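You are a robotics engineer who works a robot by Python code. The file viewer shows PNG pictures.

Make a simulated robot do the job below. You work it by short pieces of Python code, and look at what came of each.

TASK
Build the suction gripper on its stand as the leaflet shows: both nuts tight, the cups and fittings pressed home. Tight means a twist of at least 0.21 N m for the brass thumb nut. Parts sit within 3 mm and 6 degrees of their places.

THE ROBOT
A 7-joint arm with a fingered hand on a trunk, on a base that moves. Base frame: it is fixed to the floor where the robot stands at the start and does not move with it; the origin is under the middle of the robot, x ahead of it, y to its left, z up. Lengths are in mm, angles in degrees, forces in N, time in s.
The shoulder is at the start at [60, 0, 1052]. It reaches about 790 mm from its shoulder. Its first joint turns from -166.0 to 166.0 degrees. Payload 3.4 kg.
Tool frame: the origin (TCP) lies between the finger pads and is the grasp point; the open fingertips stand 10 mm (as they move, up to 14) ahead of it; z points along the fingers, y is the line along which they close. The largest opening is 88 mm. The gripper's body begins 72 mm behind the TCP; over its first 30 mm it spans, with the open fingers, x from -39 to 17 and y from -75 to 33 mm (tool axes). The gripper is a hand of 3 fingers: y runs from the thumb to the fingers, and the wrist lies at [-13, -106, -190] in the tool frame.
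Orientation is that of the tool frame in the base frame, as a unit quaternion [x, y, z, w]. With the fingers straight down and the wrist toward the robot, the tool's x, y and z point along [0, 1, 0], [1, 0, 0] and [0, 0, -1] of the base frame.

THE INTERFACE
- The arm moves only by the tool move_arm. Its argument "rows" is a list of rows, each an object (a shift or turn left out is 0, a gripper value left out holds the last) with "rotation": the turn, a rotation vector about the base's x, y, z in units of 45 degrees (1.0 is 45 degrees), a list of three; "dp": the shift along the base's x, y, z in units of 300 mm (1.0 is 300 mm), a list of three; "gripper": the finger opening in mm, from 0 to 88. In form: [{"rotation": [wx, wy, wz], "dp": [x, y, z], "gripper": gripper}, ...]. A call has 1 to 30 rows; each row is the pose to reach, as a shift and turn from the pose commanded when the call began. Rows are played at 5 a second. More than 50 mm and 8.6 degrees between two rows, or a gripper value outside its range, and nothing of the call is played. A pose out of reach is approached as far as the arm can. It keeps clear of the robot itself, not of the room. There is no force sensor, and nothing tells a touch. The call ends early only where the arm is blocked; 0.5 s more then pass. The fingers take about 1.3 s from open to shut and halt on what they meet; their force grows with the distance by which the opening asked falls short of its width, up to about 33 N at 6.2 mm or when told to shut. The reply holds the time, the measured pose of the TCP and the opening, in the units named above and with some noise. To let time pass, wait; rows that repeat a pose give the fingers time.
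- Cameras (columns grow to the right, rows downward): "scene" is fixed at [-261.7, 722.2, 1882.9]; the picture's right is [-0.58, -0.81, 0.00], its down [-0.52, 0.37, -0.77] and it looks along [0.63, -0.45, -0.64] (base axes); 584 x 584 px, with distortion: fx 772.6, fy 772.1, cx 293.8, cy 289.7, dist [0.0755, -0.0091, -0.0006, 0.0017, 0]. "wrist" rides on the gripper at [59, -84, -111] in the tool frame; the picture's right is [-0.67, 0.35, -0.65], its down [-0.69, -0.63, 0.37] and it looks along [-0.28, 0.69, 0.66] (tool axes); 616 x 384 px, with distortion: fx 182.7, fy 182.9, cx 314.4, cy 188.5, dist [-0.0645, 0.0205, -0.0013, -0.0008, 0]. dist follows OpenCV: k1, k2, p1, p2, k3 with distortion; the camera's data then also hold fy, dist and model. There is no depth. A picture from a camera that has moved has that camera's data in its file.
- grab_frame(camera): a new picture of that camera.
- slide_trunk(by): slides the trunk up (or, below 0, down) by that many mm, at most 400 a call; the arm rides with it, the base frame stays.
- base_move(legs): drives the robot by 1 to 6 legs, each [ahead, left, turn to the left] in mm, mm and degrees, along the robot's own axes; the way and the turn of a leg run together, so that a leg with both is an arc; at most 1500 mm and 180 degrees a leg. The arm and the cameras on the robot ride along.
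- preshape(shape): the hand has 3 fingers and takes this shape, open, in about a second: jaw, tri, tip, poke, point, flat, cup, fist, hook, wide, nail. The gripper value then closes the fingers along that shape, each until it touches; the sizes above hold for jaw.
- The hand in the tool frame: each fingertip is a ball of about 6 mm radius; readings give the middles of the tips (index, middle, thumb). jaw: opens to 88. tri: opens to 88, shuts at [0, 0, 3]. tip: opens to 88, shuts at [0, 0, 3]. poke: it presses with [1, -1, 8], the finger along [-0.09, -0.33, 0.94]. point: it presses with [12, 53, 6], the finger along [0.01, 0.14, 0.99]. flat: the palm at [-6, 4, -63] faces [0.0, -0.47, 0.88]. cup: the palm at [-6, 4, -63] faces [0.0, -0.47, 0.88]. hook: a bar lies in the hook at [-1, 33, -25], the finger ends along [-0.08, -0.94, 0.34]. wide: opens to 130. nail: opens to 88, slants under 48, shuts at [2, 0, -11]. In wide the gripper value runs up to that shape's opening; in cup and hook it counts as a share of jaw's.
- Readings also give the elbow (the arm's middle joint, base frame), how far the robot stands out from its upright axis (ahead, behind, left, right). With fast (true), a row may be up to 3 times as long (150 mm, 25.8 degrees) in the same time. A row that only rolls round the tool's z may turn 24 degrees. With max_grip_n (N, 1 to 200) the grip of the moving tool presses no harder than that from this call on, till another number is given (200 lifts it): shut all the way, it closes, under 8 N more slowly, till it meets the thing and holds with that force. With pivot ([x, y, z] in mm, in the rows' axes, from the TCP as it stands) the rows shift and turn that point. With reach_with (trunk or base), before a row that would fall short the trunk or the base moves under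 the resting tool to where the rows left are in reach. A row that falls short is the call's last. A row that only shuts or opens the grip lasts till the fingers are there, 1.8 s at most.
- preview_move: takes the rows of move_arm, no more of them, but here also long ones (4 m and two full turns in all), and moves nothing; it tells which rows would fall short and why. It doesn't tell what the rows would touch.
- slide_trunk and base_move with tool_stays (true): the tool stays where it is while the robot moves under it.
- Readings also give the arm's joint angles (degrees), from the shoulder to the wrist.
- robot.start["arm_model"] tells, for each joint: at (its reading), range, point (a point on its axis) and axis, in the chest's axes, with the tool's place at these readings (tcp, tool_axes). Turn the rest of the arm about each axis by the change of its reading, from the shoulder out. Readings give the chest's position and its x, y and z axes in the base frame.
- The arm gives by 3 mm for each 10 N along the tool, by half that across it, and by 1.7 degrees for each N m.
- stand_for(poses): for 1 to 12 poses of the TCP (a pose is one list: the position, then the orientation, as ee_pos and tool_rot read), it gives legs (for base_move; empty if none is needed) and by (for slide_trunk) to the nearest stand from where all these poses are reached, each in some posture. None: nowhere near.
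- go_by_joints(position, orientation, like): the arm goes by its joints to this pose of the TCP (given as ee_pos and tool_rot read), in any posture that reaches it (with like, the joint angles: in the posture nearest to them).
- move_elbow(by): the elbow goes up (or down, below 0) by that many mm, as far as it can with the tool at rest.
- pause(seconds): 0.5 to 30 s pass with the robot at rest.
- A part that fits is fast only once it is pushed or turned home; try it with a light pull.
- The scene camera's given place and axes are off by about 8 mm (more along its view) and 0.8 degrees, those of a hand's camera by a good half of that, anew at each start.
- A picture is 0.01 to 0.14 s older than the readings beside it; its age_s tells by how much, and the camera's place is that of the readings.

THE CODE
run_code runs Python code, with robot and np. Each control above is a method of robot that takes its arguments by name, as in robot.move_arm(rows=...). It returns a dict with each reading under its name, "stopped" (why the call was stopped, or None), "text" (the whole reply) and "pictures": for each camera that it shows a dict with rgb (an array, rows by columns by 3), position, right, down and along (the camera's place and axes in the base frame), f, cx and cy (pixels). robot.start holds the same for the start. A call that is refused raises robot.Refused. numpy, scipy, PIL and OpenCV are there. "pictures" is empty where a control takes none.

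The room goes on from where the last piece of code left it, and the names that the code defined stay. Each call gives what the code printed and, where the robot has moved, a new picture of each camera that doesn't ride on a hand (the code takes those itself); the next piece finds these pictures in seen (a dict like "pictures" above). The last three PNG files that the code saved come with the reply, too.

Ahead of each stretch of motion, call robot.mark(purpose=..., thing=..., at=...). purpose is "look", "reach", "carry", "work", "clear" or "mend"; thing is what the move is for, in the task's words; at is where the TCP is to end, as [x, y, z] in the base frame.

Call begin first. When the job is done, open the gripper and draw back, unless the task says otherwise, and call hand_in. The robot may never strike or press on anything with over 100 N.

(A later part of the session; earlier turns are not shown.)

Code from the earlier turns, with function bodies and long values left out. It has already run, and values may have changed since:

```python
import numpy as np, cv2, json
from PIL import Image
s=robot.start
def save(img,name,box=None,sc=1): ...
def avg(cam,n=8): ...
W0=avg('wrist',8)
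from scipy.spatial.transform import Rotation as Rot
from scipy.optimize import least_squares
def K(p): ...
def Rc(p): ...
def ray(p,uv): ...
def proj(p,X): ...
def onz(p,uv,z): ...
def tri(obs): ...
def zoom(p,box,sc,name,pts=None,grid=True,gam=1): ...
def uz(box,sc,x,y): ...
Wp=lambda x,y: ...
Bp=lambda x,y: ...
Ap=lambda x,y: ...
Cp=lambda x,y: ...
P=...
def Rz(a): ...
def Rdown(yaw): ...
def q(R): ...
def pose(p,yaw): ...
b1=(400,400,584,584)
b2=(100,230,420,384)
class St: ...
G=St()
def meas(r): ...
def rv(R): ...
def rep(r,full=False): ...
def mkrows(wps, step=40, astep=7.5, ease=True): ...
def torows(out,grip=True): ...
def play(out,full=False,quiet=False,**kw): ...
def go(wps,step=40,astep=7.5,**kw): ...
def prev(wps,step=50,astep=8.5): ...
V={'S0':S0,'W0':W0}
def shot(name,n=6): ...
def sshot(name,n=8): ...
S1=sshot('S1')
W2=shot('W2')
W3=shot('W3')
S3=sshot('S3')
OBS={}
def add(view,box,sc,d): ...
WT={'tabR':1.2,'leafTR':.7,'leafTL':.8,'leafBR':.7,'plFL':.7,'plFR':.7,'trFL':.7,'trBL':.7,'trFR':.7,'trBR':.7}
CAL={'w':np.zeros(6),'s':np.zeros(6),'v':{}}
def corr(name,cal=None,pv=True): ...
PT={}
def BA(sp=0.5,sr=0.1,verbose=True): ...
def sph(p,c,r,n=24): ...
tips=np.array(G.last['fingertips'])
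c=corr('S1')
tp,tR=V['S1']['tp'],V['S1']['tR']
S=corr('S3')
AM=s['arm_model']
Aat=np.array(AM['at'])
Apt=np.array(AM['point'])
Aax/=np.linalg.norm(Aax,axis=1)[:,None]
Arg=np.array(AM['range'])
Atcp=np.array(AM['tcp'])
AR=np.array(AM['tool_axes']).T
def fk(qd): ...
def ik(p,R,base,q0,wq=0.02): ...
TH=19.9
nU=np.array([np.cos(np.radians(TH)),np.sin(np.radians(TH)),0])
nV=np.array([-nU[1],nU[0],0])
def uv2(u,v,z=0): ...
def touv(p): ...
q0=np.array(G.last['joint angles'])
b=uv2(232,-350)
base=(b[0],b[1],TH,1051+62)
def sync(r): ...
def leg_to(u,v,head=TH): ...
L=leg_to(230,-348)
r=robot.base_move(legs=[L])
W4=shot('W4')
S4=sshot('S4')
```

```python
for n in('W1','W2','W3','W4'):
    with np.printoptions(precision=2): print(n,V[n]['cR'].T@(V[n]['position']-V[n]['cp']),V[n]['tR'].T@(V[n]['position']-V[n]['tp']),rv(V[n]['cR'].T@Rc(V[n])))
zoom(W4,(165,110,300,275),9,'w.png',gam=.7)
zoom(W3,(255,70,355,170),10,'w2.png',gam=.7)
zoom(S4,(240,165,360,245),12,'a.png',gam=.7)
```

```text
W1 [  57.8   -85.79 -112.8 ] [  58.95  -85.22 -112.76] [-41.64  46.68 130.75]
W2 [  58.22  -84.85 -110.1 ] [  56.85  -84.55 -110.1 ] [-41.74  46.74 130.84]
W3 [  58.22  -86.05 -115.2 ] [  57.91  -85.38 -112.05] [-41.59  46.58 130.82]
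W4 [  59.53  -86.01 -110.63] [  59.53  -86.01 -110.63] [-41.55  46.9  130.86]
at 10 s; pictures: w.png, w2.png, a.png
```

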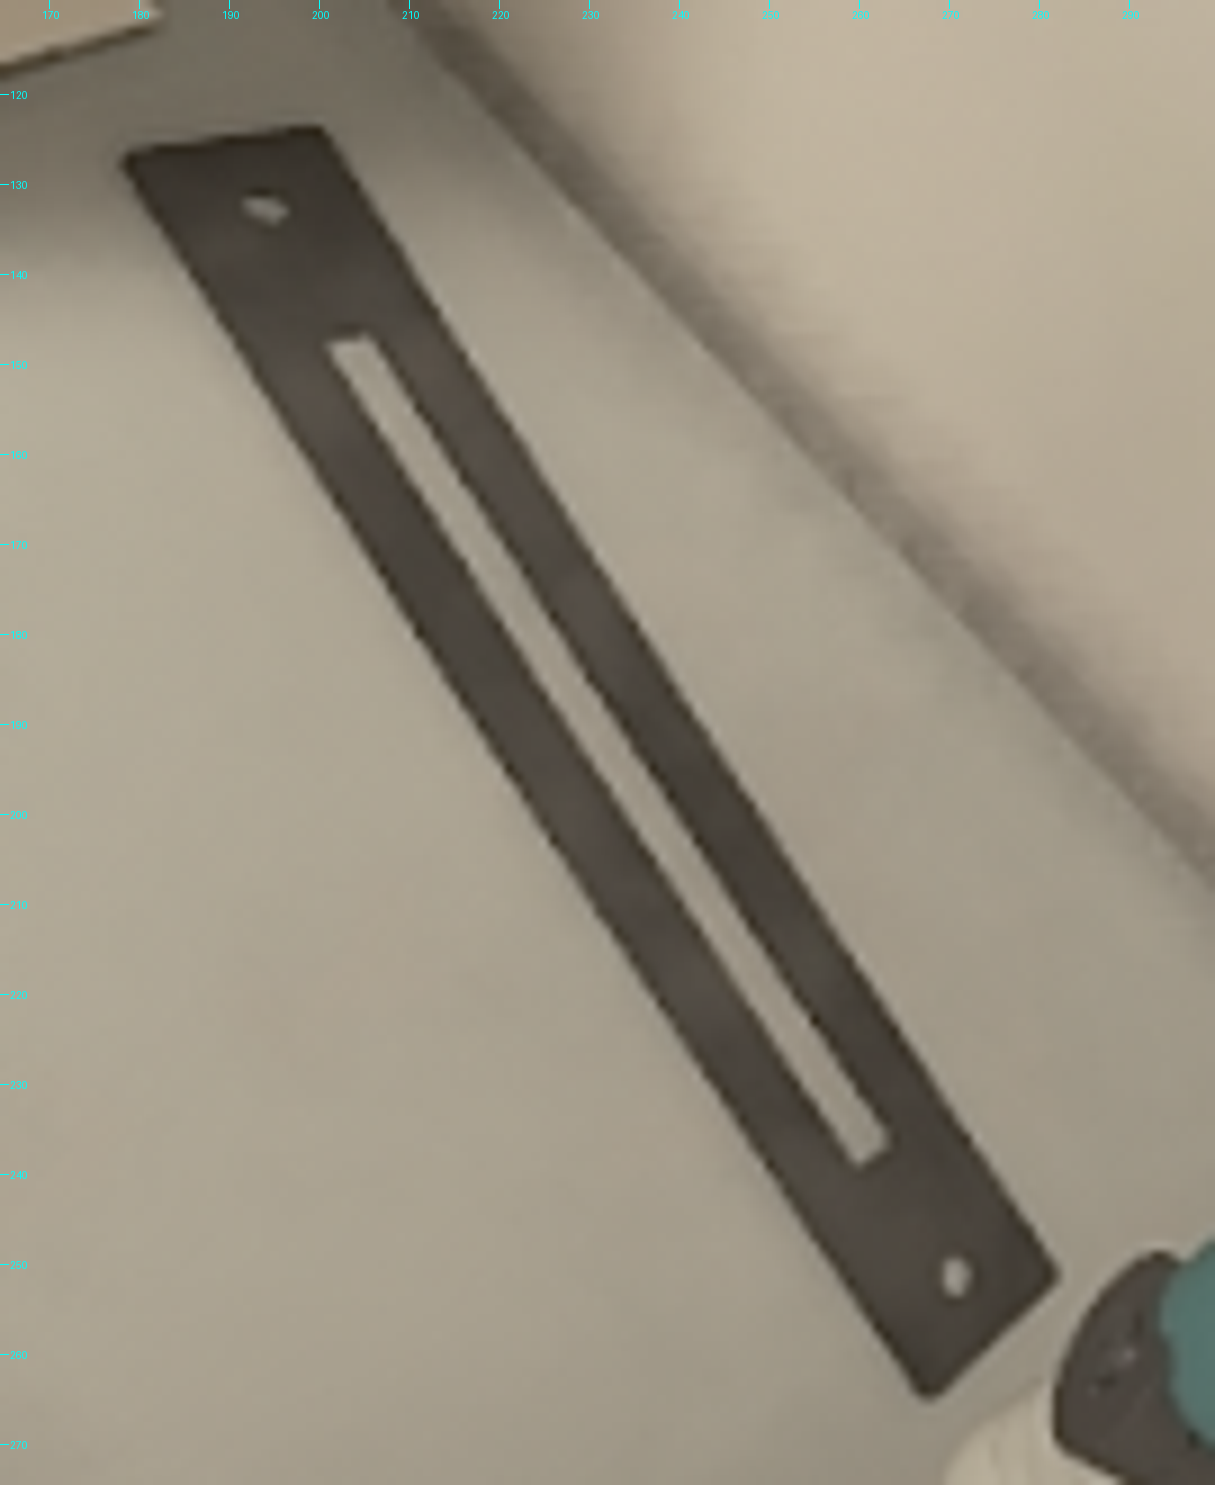

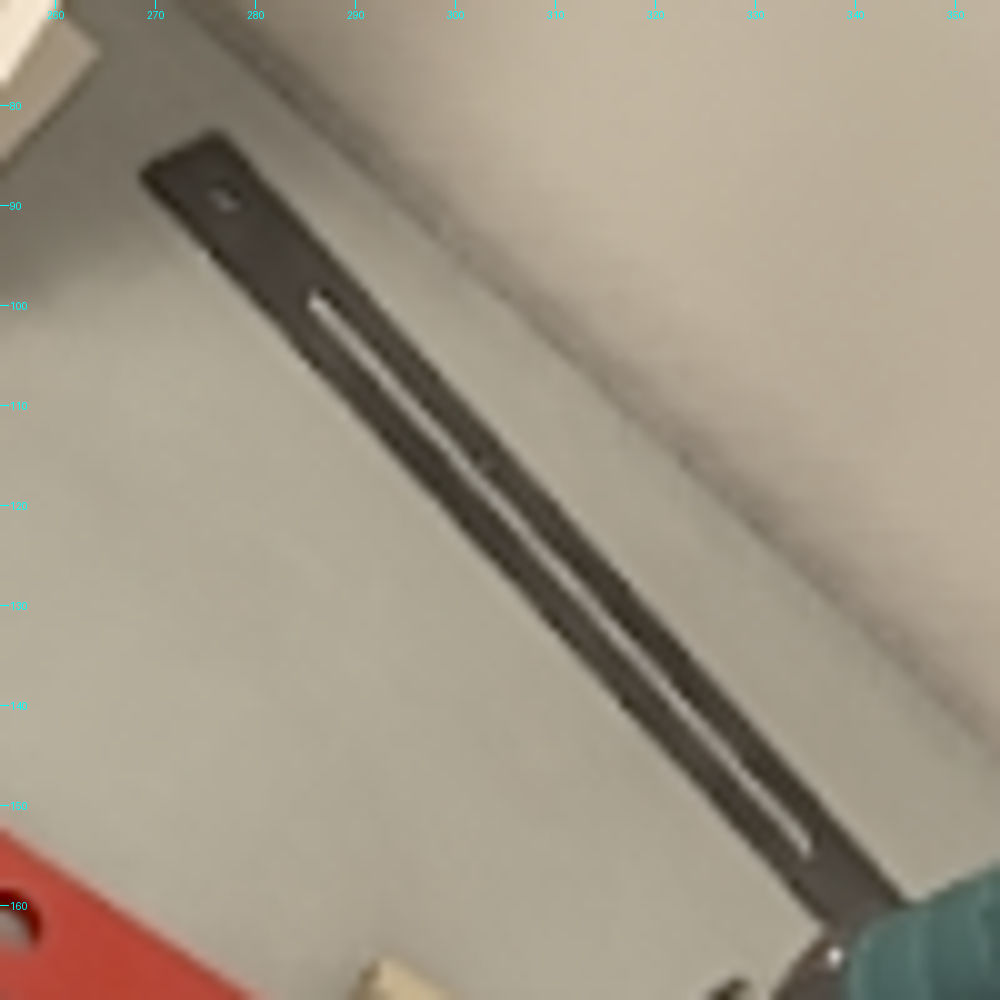

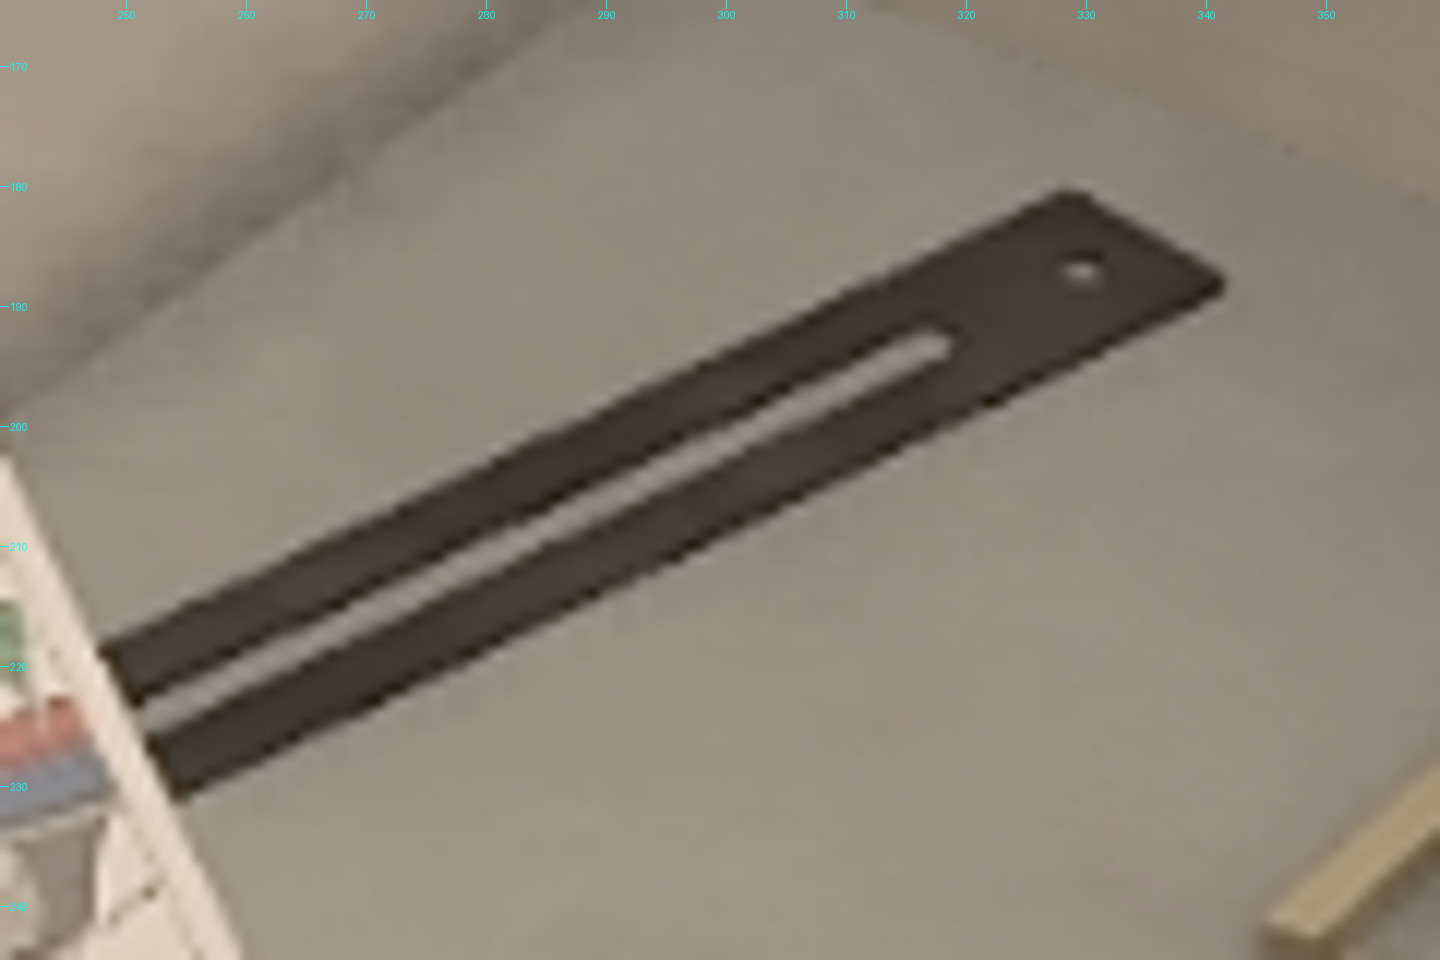

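```python
add('W4',(165,110),9,dict(gk0=(266,209),gk7=(956,1277),gs0=(350,341),gs7=(874,1153)))
add('W3',(255,70),10,dict(gk0=(224,198),gs0=(315,297),gs7=(808,853)))
add('S3',(240,165),12,dict(gk7=(1082,271),gs7=(941,337)))
add('W4',(0,0),2.5,dict(leafBR=(152,360),r7=(93,695)))
WT.update(gs0=.5,gs7=.5)
BA(verbose=False)
for k in('gk0','gk7','gs0','gs7'): print(k,PT[k])
from scipy.ndimage import map_coordinates
def lum(p): return np.asarray(p['rgb'],float).mean(2)
def prof(view,A,B,ch=None):
    # mean image profile across a line on a plane
    pass
gc=(PT['gk0']+PT['gk7'])/2; gd=PT['gk0']-PT['gk7']; print(gc,np.linalg.norm(gd),np.degrees(np.arctan2(-gd[0],gd[1])))
gd[2]=0; gd/=np.linalg.norm(gd); gn=np.array([gd[1],-gd[0],0])
for vn in('W3','W4','S3'):
    c=corr(vn); L=lum(c); t=np.arange(-40,40,.1); pr=0
    for a in np.arange(-90,60,2.):
        X=np.array([gc[0],gc[1],851])+a*gd+t[:,None]*gn; uv=proj(c,X); pr=pr+map_coordinates(L,uv[:,::-1].T,order=3)
    pr/=75; mid=(np.median(pr[np.abs(t)>33])+np.median(pr[(np.abs(t)>12)&(np.abs(t)<20)]))/2
    e=t[1:][np.diff(np.sign(pr-mid))!=0]; d=np.array([gc[0],gc[1],851])-c['position']
    print(vn,e,'tan',round(d@gn/-d[2],3))
```

```text
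w [ 1.08  2.36 -1.81 -0.33 -0.09  0.32] [2.67 2.84 2.77 0.18 0.11 0.18]
s [-3.56  6.94  3.8   0.43 -0.92 -0.27] [4.1  3.83 3.24 0.14 0.15 0.21]
S3 None rms 0.19 [('stLt', [-0.1, -1.1])]
W0 [-0.07  0.2   0.18  0.04 -0.02 -0.01] rms 0.27 []
W1 [ 0.16 -0.69 -0.59 -0.02  0.03 -0.02] rms 0.18 []
W2 [-0.43  0.32  0.77  0.06  0.06 -0.  ] rms 0.14 []
W3 [ 0.2   0.15 -0.24 -0.03 -0.03 -0.01] rms 0.17 []
W4 [ 0.11 -0.09 -0.01 -0.02 -0.04  0.02] rms 0.08 []
gk0 [1022.1   30.8  851.4]
gk7 [1056.2 -287.5  852.3]
gs0 [1026.4   -7.9  851.7]
gs7 [1053.1 -249.2  850.8]
[1039.2 -128.3  851.9] 320.0980335940676 6.11924708383671
W3 [-26.7  -3.7   4.2  27.5] tan 1.613
W4 [-25.3  -4.9   5.4  26.2] tan 0.504
S3 [-25.5  -3.    5.4  27.9] tan 1.173
at 10 s; pictures: none, as the robot has not moved
```

```python
robot.mark(purpose='reach',thing='black gasket',at=[1039,-128,856])
r=robot.preshape(shape='nail'); G.last=r; print(r['width'],r['fingertips'])
GY=6.12
prev([([1030,-140,930],Rdown(GY),60),([1039,-128,852],Rdown(GY),60)])
r=go([([1030,-140,930],Rdown(GY),60)],full=True)
W5=shot('W5'); S5=sshot('S5')
zoom(W5,(0,0,616,384),2.5,'w.png',gam=.8); zoom(W5,(240,160,380,290),9,'w2.png',gam=.8)
zoom(S5,(240,140,360,245),10,'a.png',gam=.7)
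```

```text
86.2 [[0.2, 48.3, 1.4], [-6.8, -2.2, -35.2], [-0.2, -49.3, 0.8]]
every row is in reach
fingertips at the last pose, as now bent (base frame): [[1087.0, -123.0, 849.0], [1038.0, -135.0, 886.0], [989.0, -133.0, 850.0]]
t 12.7 pos [1030.  -138.7  929.3] err [ 0.   1.3 -0.7] rerr [0.07, 0.25, -0.12] w 61.8 stop None
  J [-8.1, 68.9, -47.2, 52.6, 60.8, 38.8, -24.8] elb [621.3, -136.4, 1187.6] base [331.5, -250.8, 19.5] chest [331.7, -247.6, 1111.2] tips [[0.2, 30.1, -3.8], [-7.4, -4.6, -39.9], [0.3, -32.6, -1.4]]
at 13 s; pictures: scene, w.png, w2.png, a.png
```

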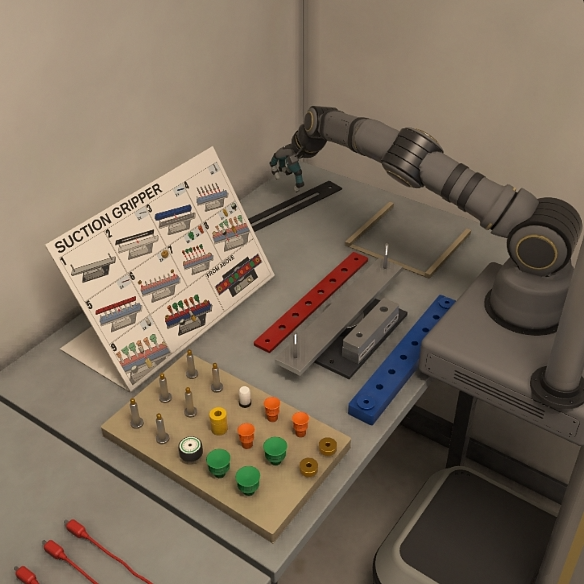

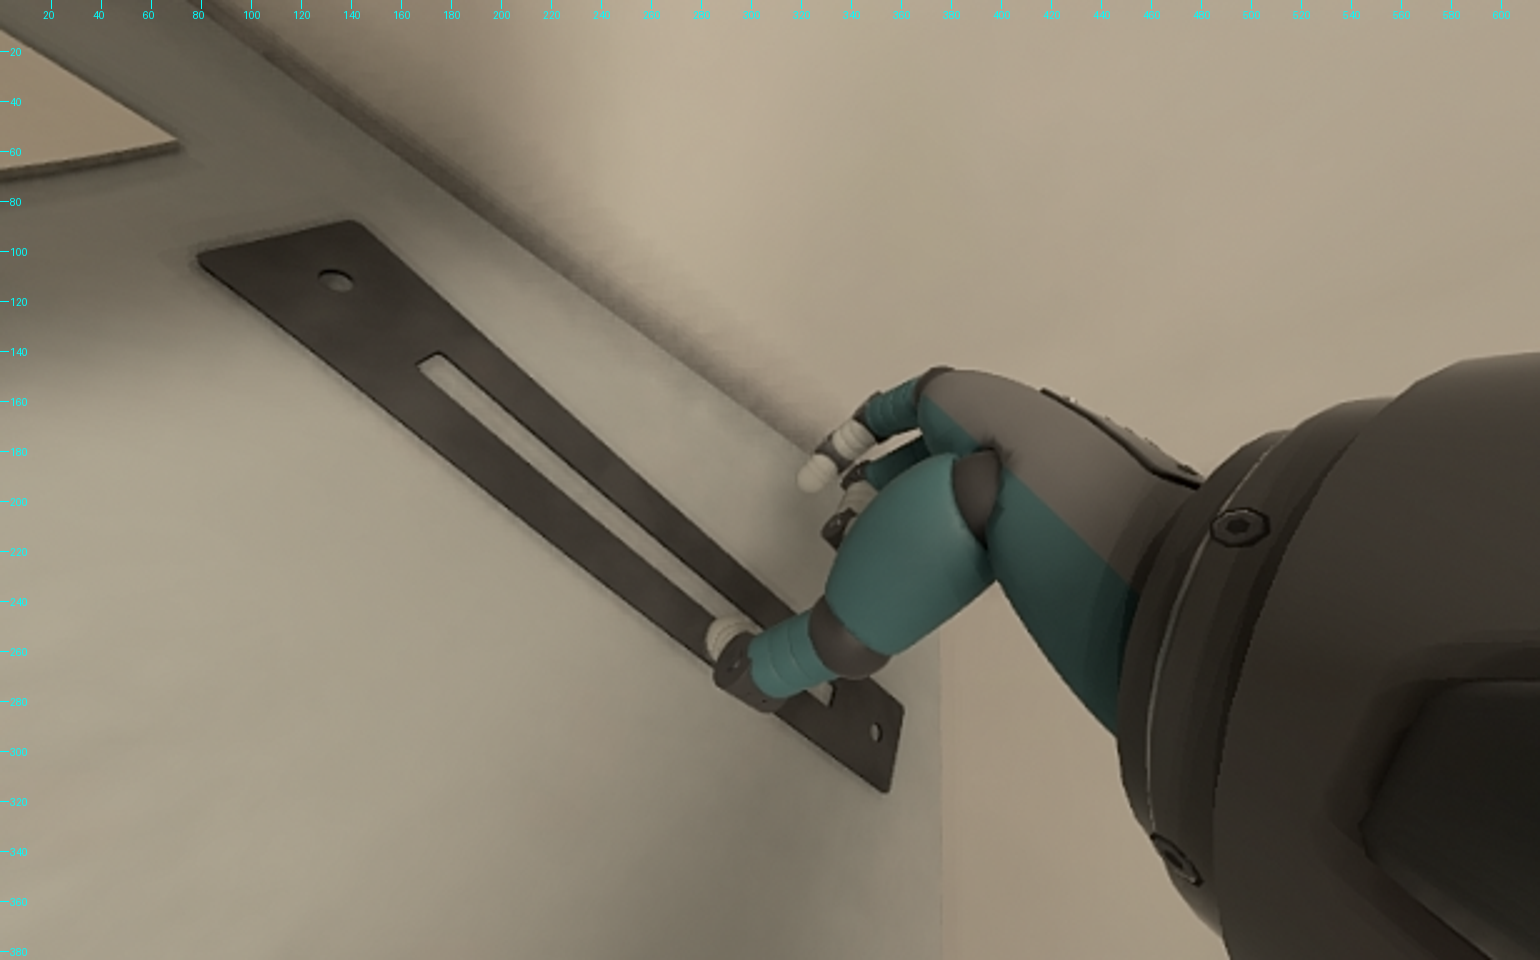

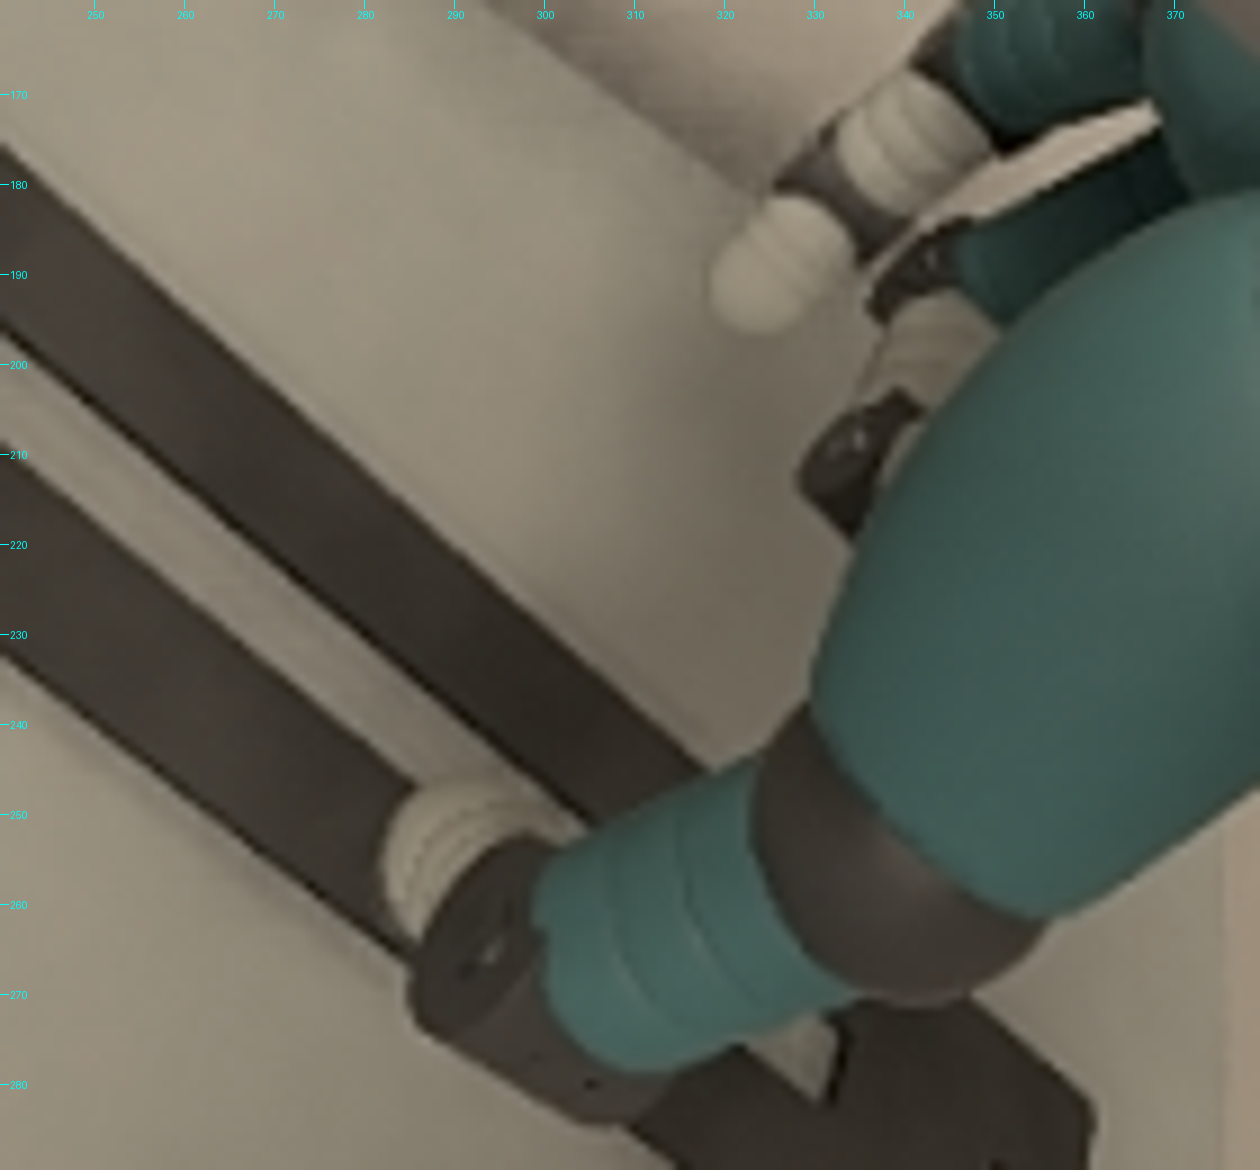

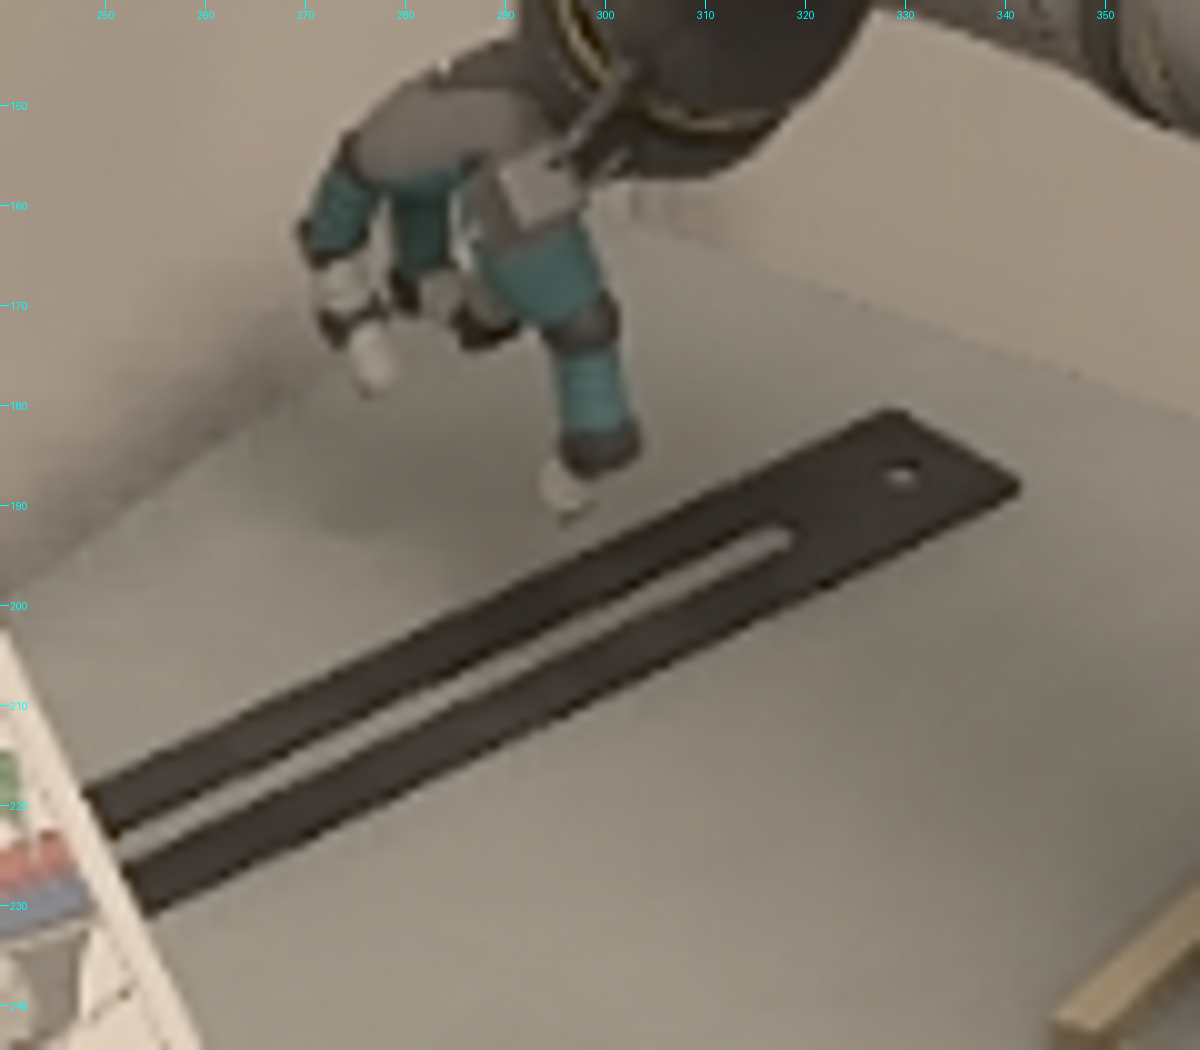

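```python
def multi(items,name,cols=None):
    ims=[]
    for it in items:
        zoom(it[0],it[1],it[2],'/tmp/_t.png',it[3] if len(it)>3 else None,gam=it[4] if len(it)>4 else 1); ims.append(Image.open('/tmp/_t.png').copy())
    cols=cols or len(ims); w=max(i.width for i in ims);h=max(i.height for i in ims); rows=(len(ims)+cols-1)//cols
    o=Image.new('RGB',(w*cols,h*rows))
    for i,im in enumerate(ims): o.paste(im,((i%cols)*w,(i//cols)*h))
    o.save(name)
multi([(W2,(262,258,302,298),16),(W4,(310,162,350,202),16),(W5,(310,168,350,208),16),(W5,(274,236,314,276),16)],'w.png',2)
zoom(W5,(70,75,200,160),10,'a.png',gam=.6); zoom(W5,(315,260,375,325),12,'b.png',gam=.6)
```

```text
at 13 s; pictures: w.png, a.png, b.png
```

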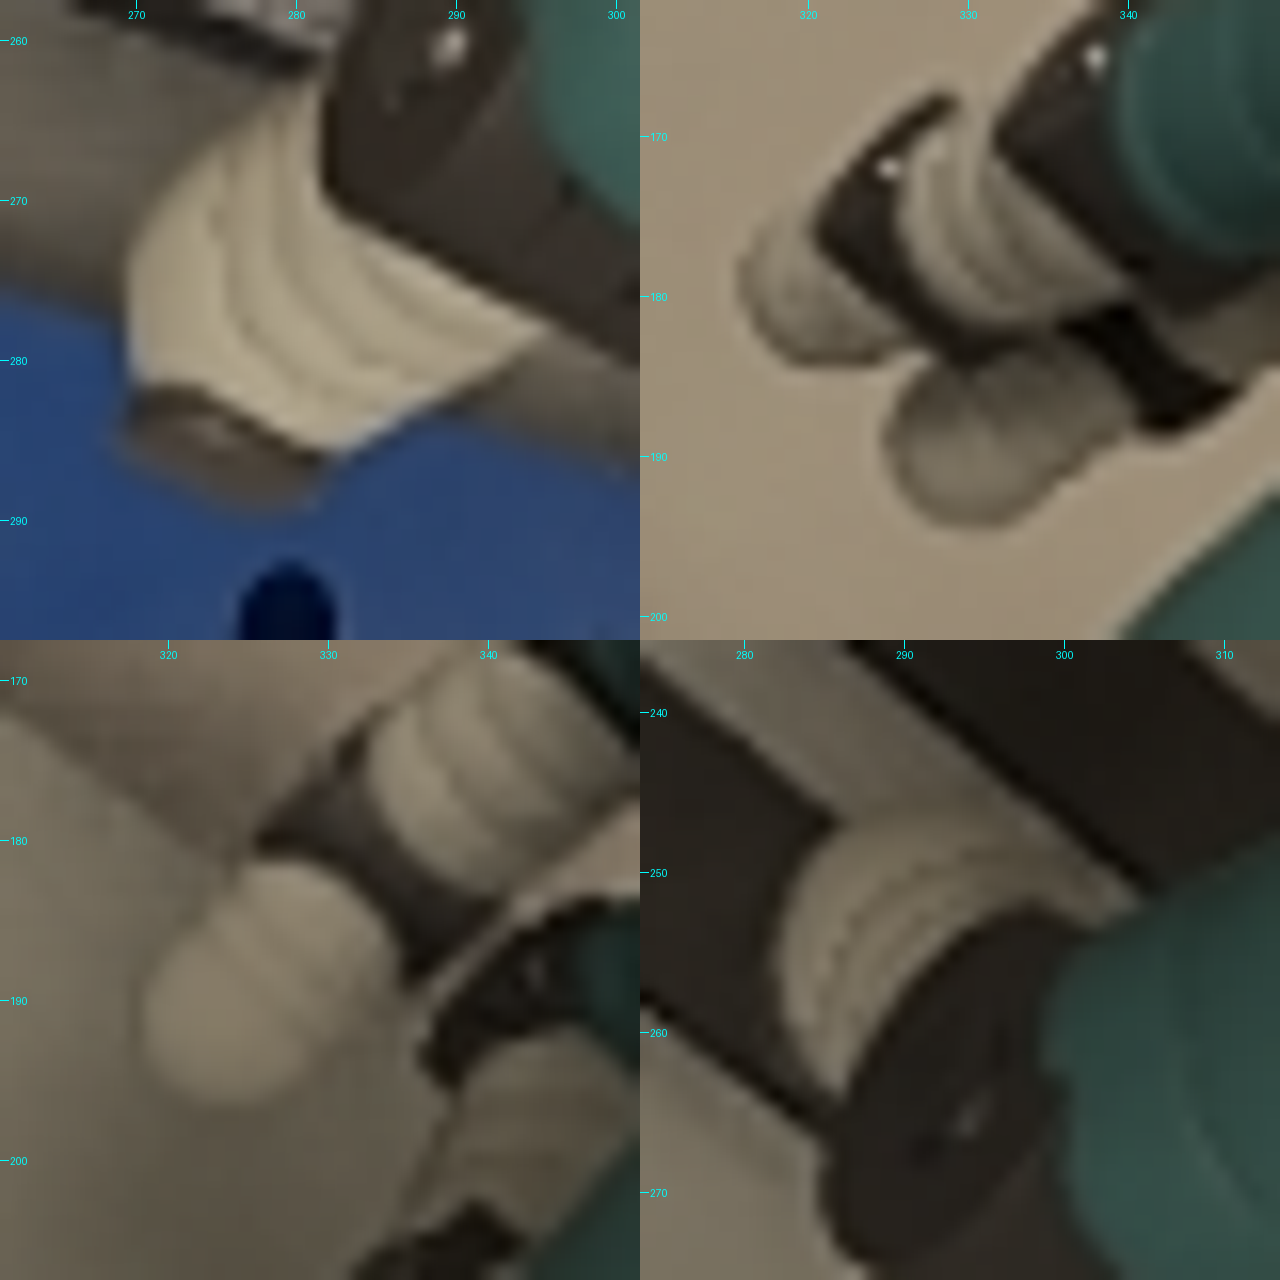

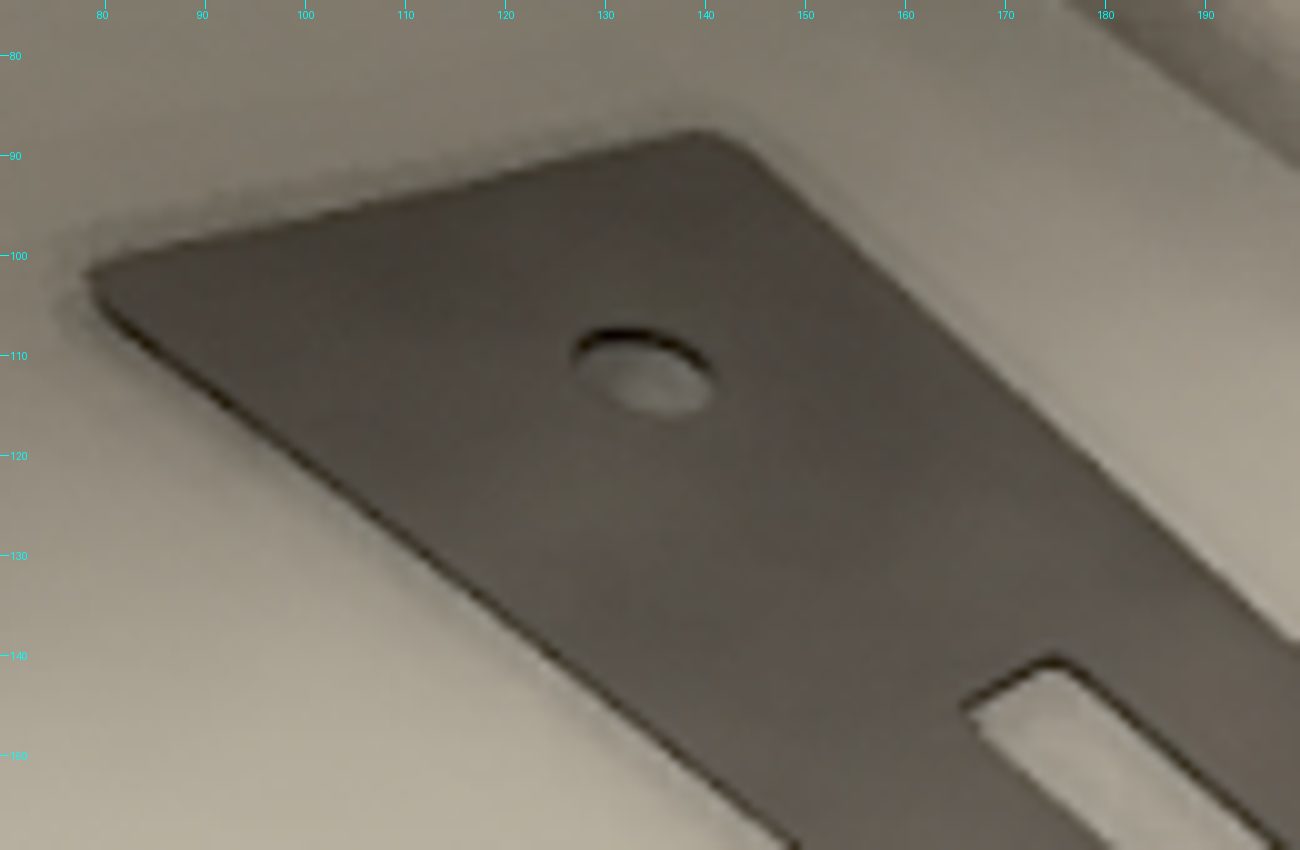

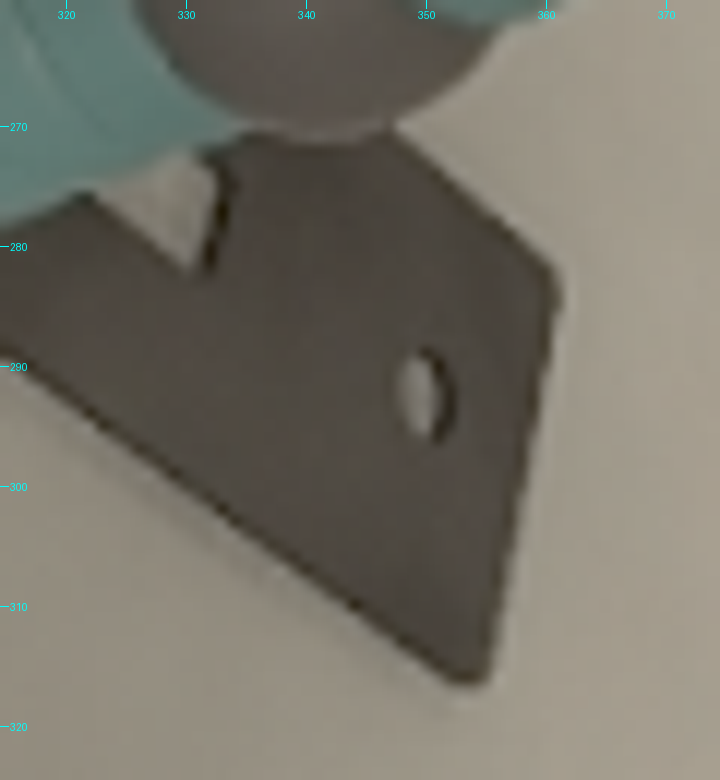

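```python
MT=np.mean([V[n]['tR'].T@(V[n]['position']-V[n]['tp']) for n in('W0','W1','W2','W3','W4','W5')],0)
MR=Rot.from_matrix([V[n]['tR'].T@Rc(V[n]) for n in('W0','W1','W2','W3','W4','W5')]).mean().as_matrix()
print(MT)
V['Wtool']=dict(W0,position=MT,right=MR[:,0],down=MR[:,1],along=MR[:,2])
def tcp_of(n):
    c=corr(n); R=Rc(c)@Rc(corr('Wtool')).T; return c['position']-R@corr('Wtool')['position'],R
TIP=[([-0.2,-49.3,0.8],(279.25,276.6)),([5.3,49.1,1.4],(321.06,178.9)),([-8.4,50,2.9],(330.2,189.06)),([0.2,30.1,-3.8],(324.25,190.8)),([0.3,-32.6,-1.4],(291.6,255.6))]
print([ (proj(corr('Wtool'),a)[0]-b).round(1) for a,b in TIP])
add('W5',(70,75),10,dict(gk0=(644,379))); add('W5',(315,260),12,dict(gk7=(420,394)))
def BA(sp=0.5,sr=0.1,verbose=True,skip=()):
    names=[k for k in OBS if len(OBS[k])>=2]; views=sorted({v for k in names for v in OBS[k]}); wv=[v for v in views if v[0]!='S']
    X0=np.array([PT[k] if k in PT else tri([(corr(v),uv) for v,uv in OBS[k].items()])[0] for k in names])
    byv={v:([i for i,k in enumerate(names) if v in OBS[k]]) for v in views}
    ob={v:np.array([OBS[names[i]][v] for i in byv[v]]) for v in views}; wt={v:np.array([WT.get(names[i],.25) for i in byv[v]])[:,None] for v in views}
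    def un(x): return {'w':x[:6],'s':x[6:12],'v':{v:x[12+6*i:18+6*i] for i,v in enumerate(wv)}},x[12+6*len(wv):].reshape(-1,3)
    def f(x):
        c,X=un(x); r=[c['w'][:3]/np.array([3,3,5]),c['w'][3:]/.4,c['s'][:3]/8,c['s'][3:]/.8]
        r.append(((proj(corr('Wtool',c),[a for a,b in TIP])-np.array([b for a,b in TIP]))/.5).ravel())
        for v in wv: r+=[c['v'][v][:3]/sp,c['v'][v][3:]/sr]
        for v in views: r.append(((proj(corr(v,c),X[byv[v]])-ob[v])/wt[v]).ravel())
        return np.concatenate(r)
    x0=np.concatenate([CAL['w'],CAL['s']]+[CAL['v'].get(v,np.zeros(6)) for v in wv]+[X0.ravel()])
    o=least_squares(f,x0,loss='soft_l1',f_scale=2,x_scale='jac'); c,X=un(o.x); CAL['w']=c['w'];CAL['s']=c['s'];CAL['v'].update(c['v'])
    sd=np.sqrt(np.diag(np.linalg.inv(o.jac.T@o.jac)))
    for k,x in zip(names,X): PT[k]=x
    with np.printoptions(precision=2):
        print('w',c['w'],sd[:6]);print('s',c['s'],sd[6:12]); print('tips',[ (proj(corr('Wtool'),a)[0]-b).round(1).tolist() for a,b in TIP])
        for v in views:
            ii=byv[v]; e=proj(corr(v),X[ii])-ob[v]
            print(v,c['v'].get(v),'rms',np.sqrt((e**2).mean()).round(2),[(names[i],ee.round(1).tolist()) for i,ee in zip(ii,e) if np.abs(ee).max()>.8])
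    if verbose:
        for k,x,d in zip(names,X,sd[12+6*len(wv):].reshape(-1,3)):
            if verbose is True or k in verbose: print(k,x,d)
BA(verbose=['gk0','gk7','stLt','stRt','stLb','stRb','r3','b3'])
print(tcp_of('W5')[0],G.p)
```

```text
[  58.4  -85.2 -111.6]
[array([ 0.9, -3.3]), array([ 0.8, -0.7]), array([-0.4, -1.6]), array([-1.5,  1.2]), array([ 0.7, -4.9])]
w [ 1.01  1.59  1.67 -0.28 -0.09  0.29] [0.33 0.48 0.89 0.11 0.09 0.14]
s [-4.08  7.05  7.04  0.43 -0.97 -0.29] [2.62 2.24 2.03 0.09 0.11 0.15]
tips [[-0.1, 0.5], [1.0, 0.1], [-0.0, -0.7], [-1.2, 2.3], [0.2, -1.9]]
S3 None rms 0.19 [('stLt', [-0.1, -1.1])]
W0 [-0.1   0.2   0.15  0.04 -0.01 -0.01] rms 0.27 []
W1 [ 0.11 -0.71 -0.58 -0.01  0.04 -0.02] rms 0.18 []
W2 [-0.41  0.36  0.81  0.07  0.06 -0.  ] rms 0.14 []
W3 [ 0.31  0.26 -0.24 -0.01 -0.05 -0.01] rms 0.16 []
W4 [ 0.17 -0.23  0.02 -0.05 -0.07 -0.  ] rms 0.09 []
W5 [-0.11 -0.   -0.03 -0.01  0.02  0.03] rms 0.03 []
r3 [721.2  20.8 855.3] [1.  0.8 1.2]
b3 [478.7 -21.7 871.5] [0.9 0.9 1.4]
stLb [571.2 157.5 899.1] [1.4 0.9 1.9]
stLt [569.8 157.5 956.7] [1.3 0.8 1.8]
stRb [ 680.5 -143.3  900. ] [1.6 1.2 2. ]
stRt [ 680.4 -143.2  957.9] [1.6 1.1 1.8]
gk7 [1059.3 -286.8  850.6] [1.1 1.1 1.5]
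gk0 [1025.3   31.4  849.7] [1.1 1.2 1.8]
[1030.3 -138.7  929.2] [1030. -140.  930.]
at 13 s; pictures: none, as the robot has not moved
```

```python
TIP=TIP[:3]
BA(verbose=['gk0','gk7','stLt','stRt','stLb','stRb','r3','b3'])
gc=(PT['gk0']+PT['gk7'])/2; gd=PT['gk0']-PT['gk7']; GY=np.degrees(np.arctan2(-gd[0],gd[1])); print(gc,GY)
Rg=Rdown(GY); pg=gc-Rg@np.array([0.2,-1.2,0]); pg[2]=862
robot.mark(purpose='reach',thing='black gasket',at=pg.tolist())
r=go([(pg+[0,0,22],Rg,66),(pg,Rg,66)],step=[24,11],full=True)
W6=shot('W6'); S6=sshot('S6'); print(tcp_of('W6')[0])
zoom(W6,(240,140,380,290),8,'w2.png',gam=.7)
zoom(S6,(240,170,340,245),12,'a.png',gam=.7)
```

```text
w [ 1.32  1.27  0.15 -0.27 -0.08  0.32] [0.37 0.49 0.89 0.11 0.09 0.14]
s [-3.9   6.54  5.59  0.43 -0.98 -0.26] [2.62 2.24 2.02 0.08 0.11 0.15]
tips [[-0.1, -0.1], [0.6, 0.5], [-0.5, -0.4]]
S3 None rms 0.19 [('stLt', [-0.1, -1.1])]
W0 [-0.1   0.19  0.15  0.04 -0.01 -0.01] rms 0.27 []
W1 [ 0.13 -0.71 -0.57 -0.01  0.04 -0.02] rms 0.18 []
W2 [-0.42  0.36  0.8   0.07  0.06 -0.  ] rms 0.14 []
W3 [ 0.28  0.26 -0.26 -0.01 -0.04 -0.  ] rms 0.16 []
W4 [ 0.18 -0.2   0.03 -0.04 -0.07 -0.  ] rms 0.09 []
W5 [-0.1  -0.02 -0.02 -0.02  0.01  0.02] rms 0.03 []
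r3 [720.5  21.2 856.7] [1.  0.8 1.2]
b3 [478.  -21.3 872.8] [0.8 0.9 1.4]
stLb [570.5 157.9 900.5] [1.3 0.9 1.9]
stLt [569.  157.9 958.1] [1.3 0.9 1.8]
stRb [ 679.7 -142.9  901.3] [1.6 1.2 2. ]
stRt [ 679.6 -142.8  959.2] [1.6 1.1 1.8]
gk7 [1058.6 -286.5  851.9] [1.1 1.1 1.5]
gk0 [1024.7   31.7  851.2] [1.1 1.2 1.9]
[1041.6 -127.4  851.5] 6.083437261059814
t 15.1 pos [1043.3 -128.6  861.1] err [ 0.5 -1.2 -0.9] rerr [0.15, 0.17, -0.08] w 65.6 stop None
  J [-4.0, 80.6, -45.3, 40.5, 60.2, 35.4, -19.6] elb [635.9, -146.2, 1130.6] base [331.5, -250.8, 19.5] chest [331.8, -247.6, 1111.1] tips [[-0.4, 38.9, 0.4], [-8.4, -3.8, -40.0], [0.0, -40.5, -0.7]]
[1042.4 -127.6  860.9]
at 15 s; pictures: scene, w2.png, a.png
```

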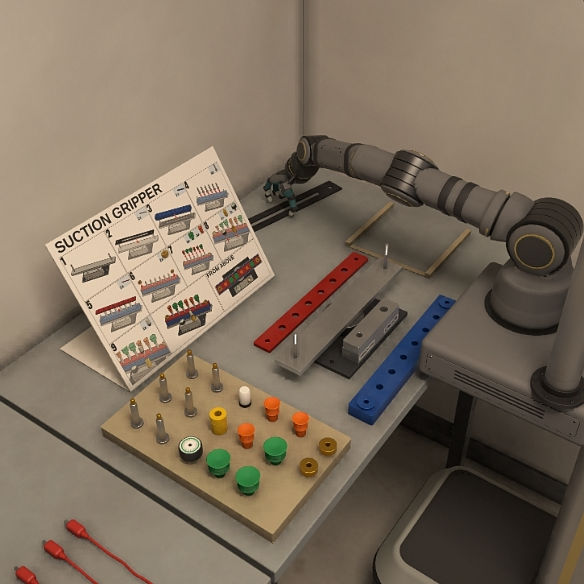

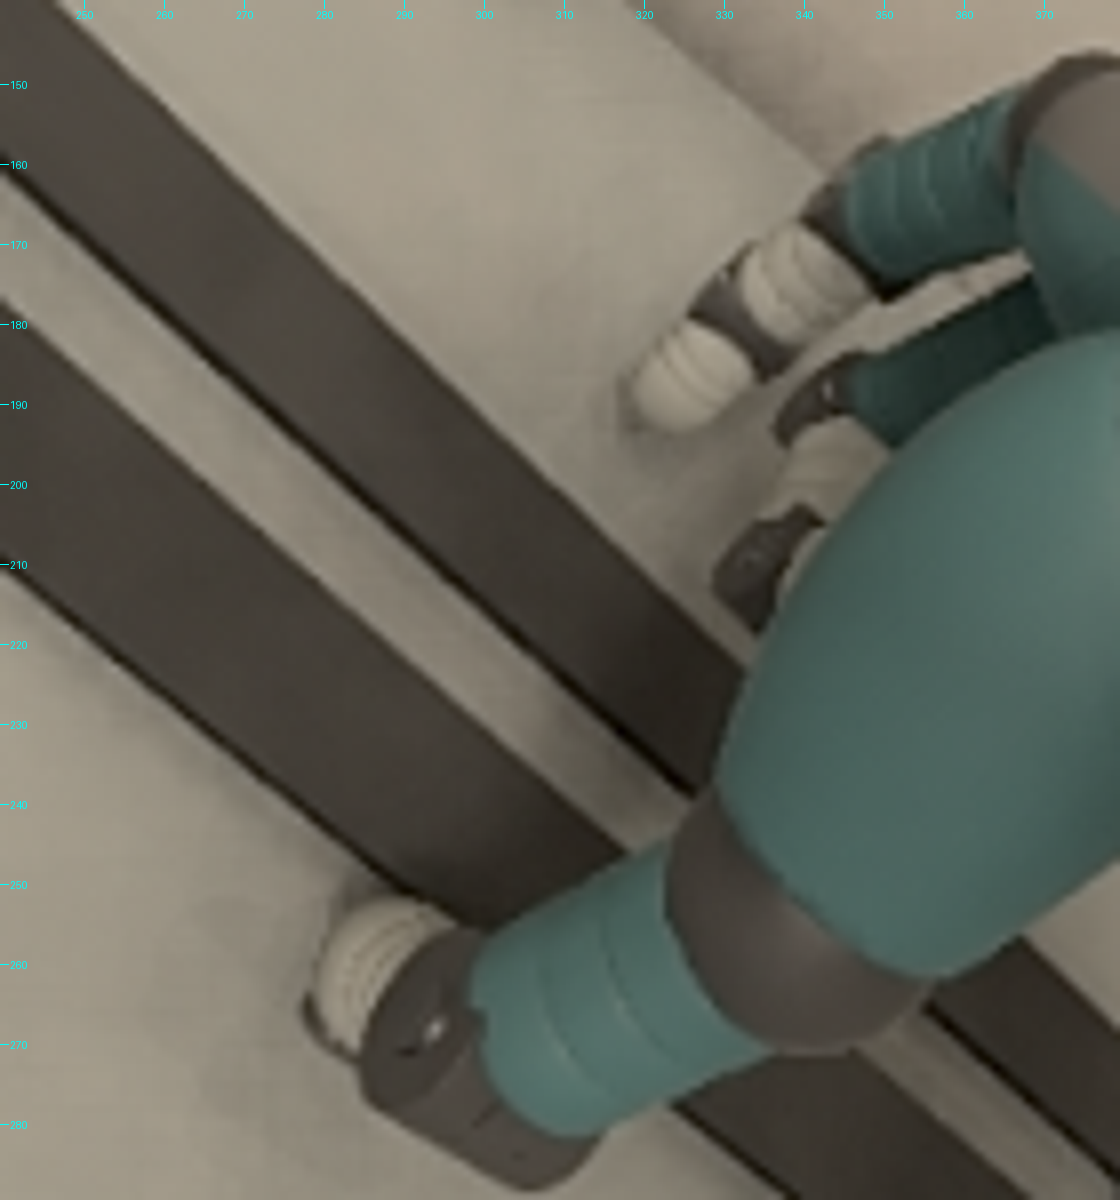

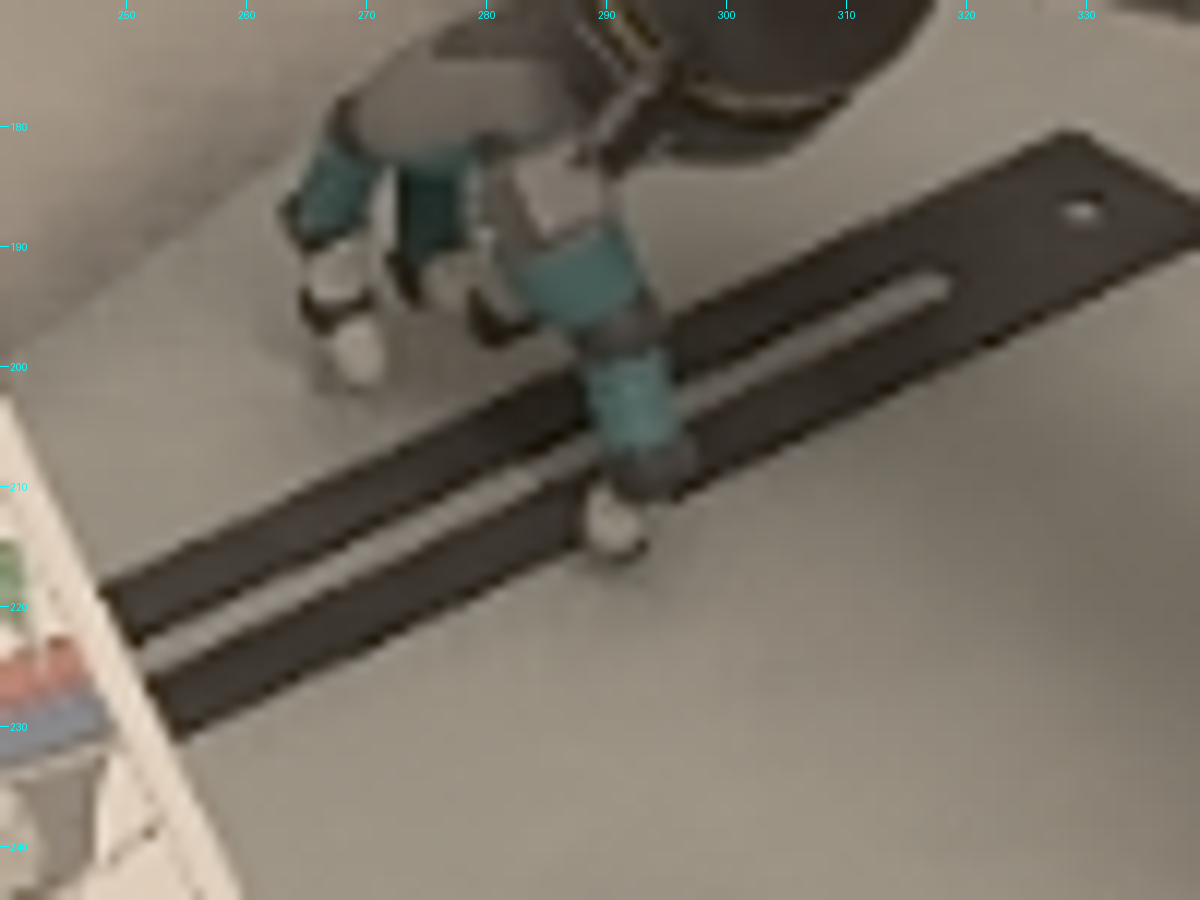

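```python
p=G.p.copy()
r=play([(p+[0,0,-1],Rg,60),(p+[0,0,-3],Rg,60),(p+[0,0,-5.5],Rg,60),(p+[0,0,-8],Rg,60)],full=True)
W7=shot('W7'); print(tcp_of('W7')[0])
zoom(W7,(240,140,380,290),8,'w2.png',gam=.7)
```

```text
t 16.5 pos [1042.5 -127.5  854.4] err [-0.3 -0.1  0.4] rerr [-0.01, 0.16, -0.08] w 58.8 stop None
  J [-3.5, 82.0, -45.2, 39.0, 60.1, 35.0, -19.0] elb [638.6, -148.1, 1128.1] base [331.5, -250.8, 19.5] chest [331.7, -247.6, 1111.1] tips [[-0.3, 34.4, -4.4], [-8.4, -3.8, -40.0], [-1.4, -39.8, -4.7]]
[1043.  -127.5  852.7]
at 16 s; pictures: scene, w2.png
```

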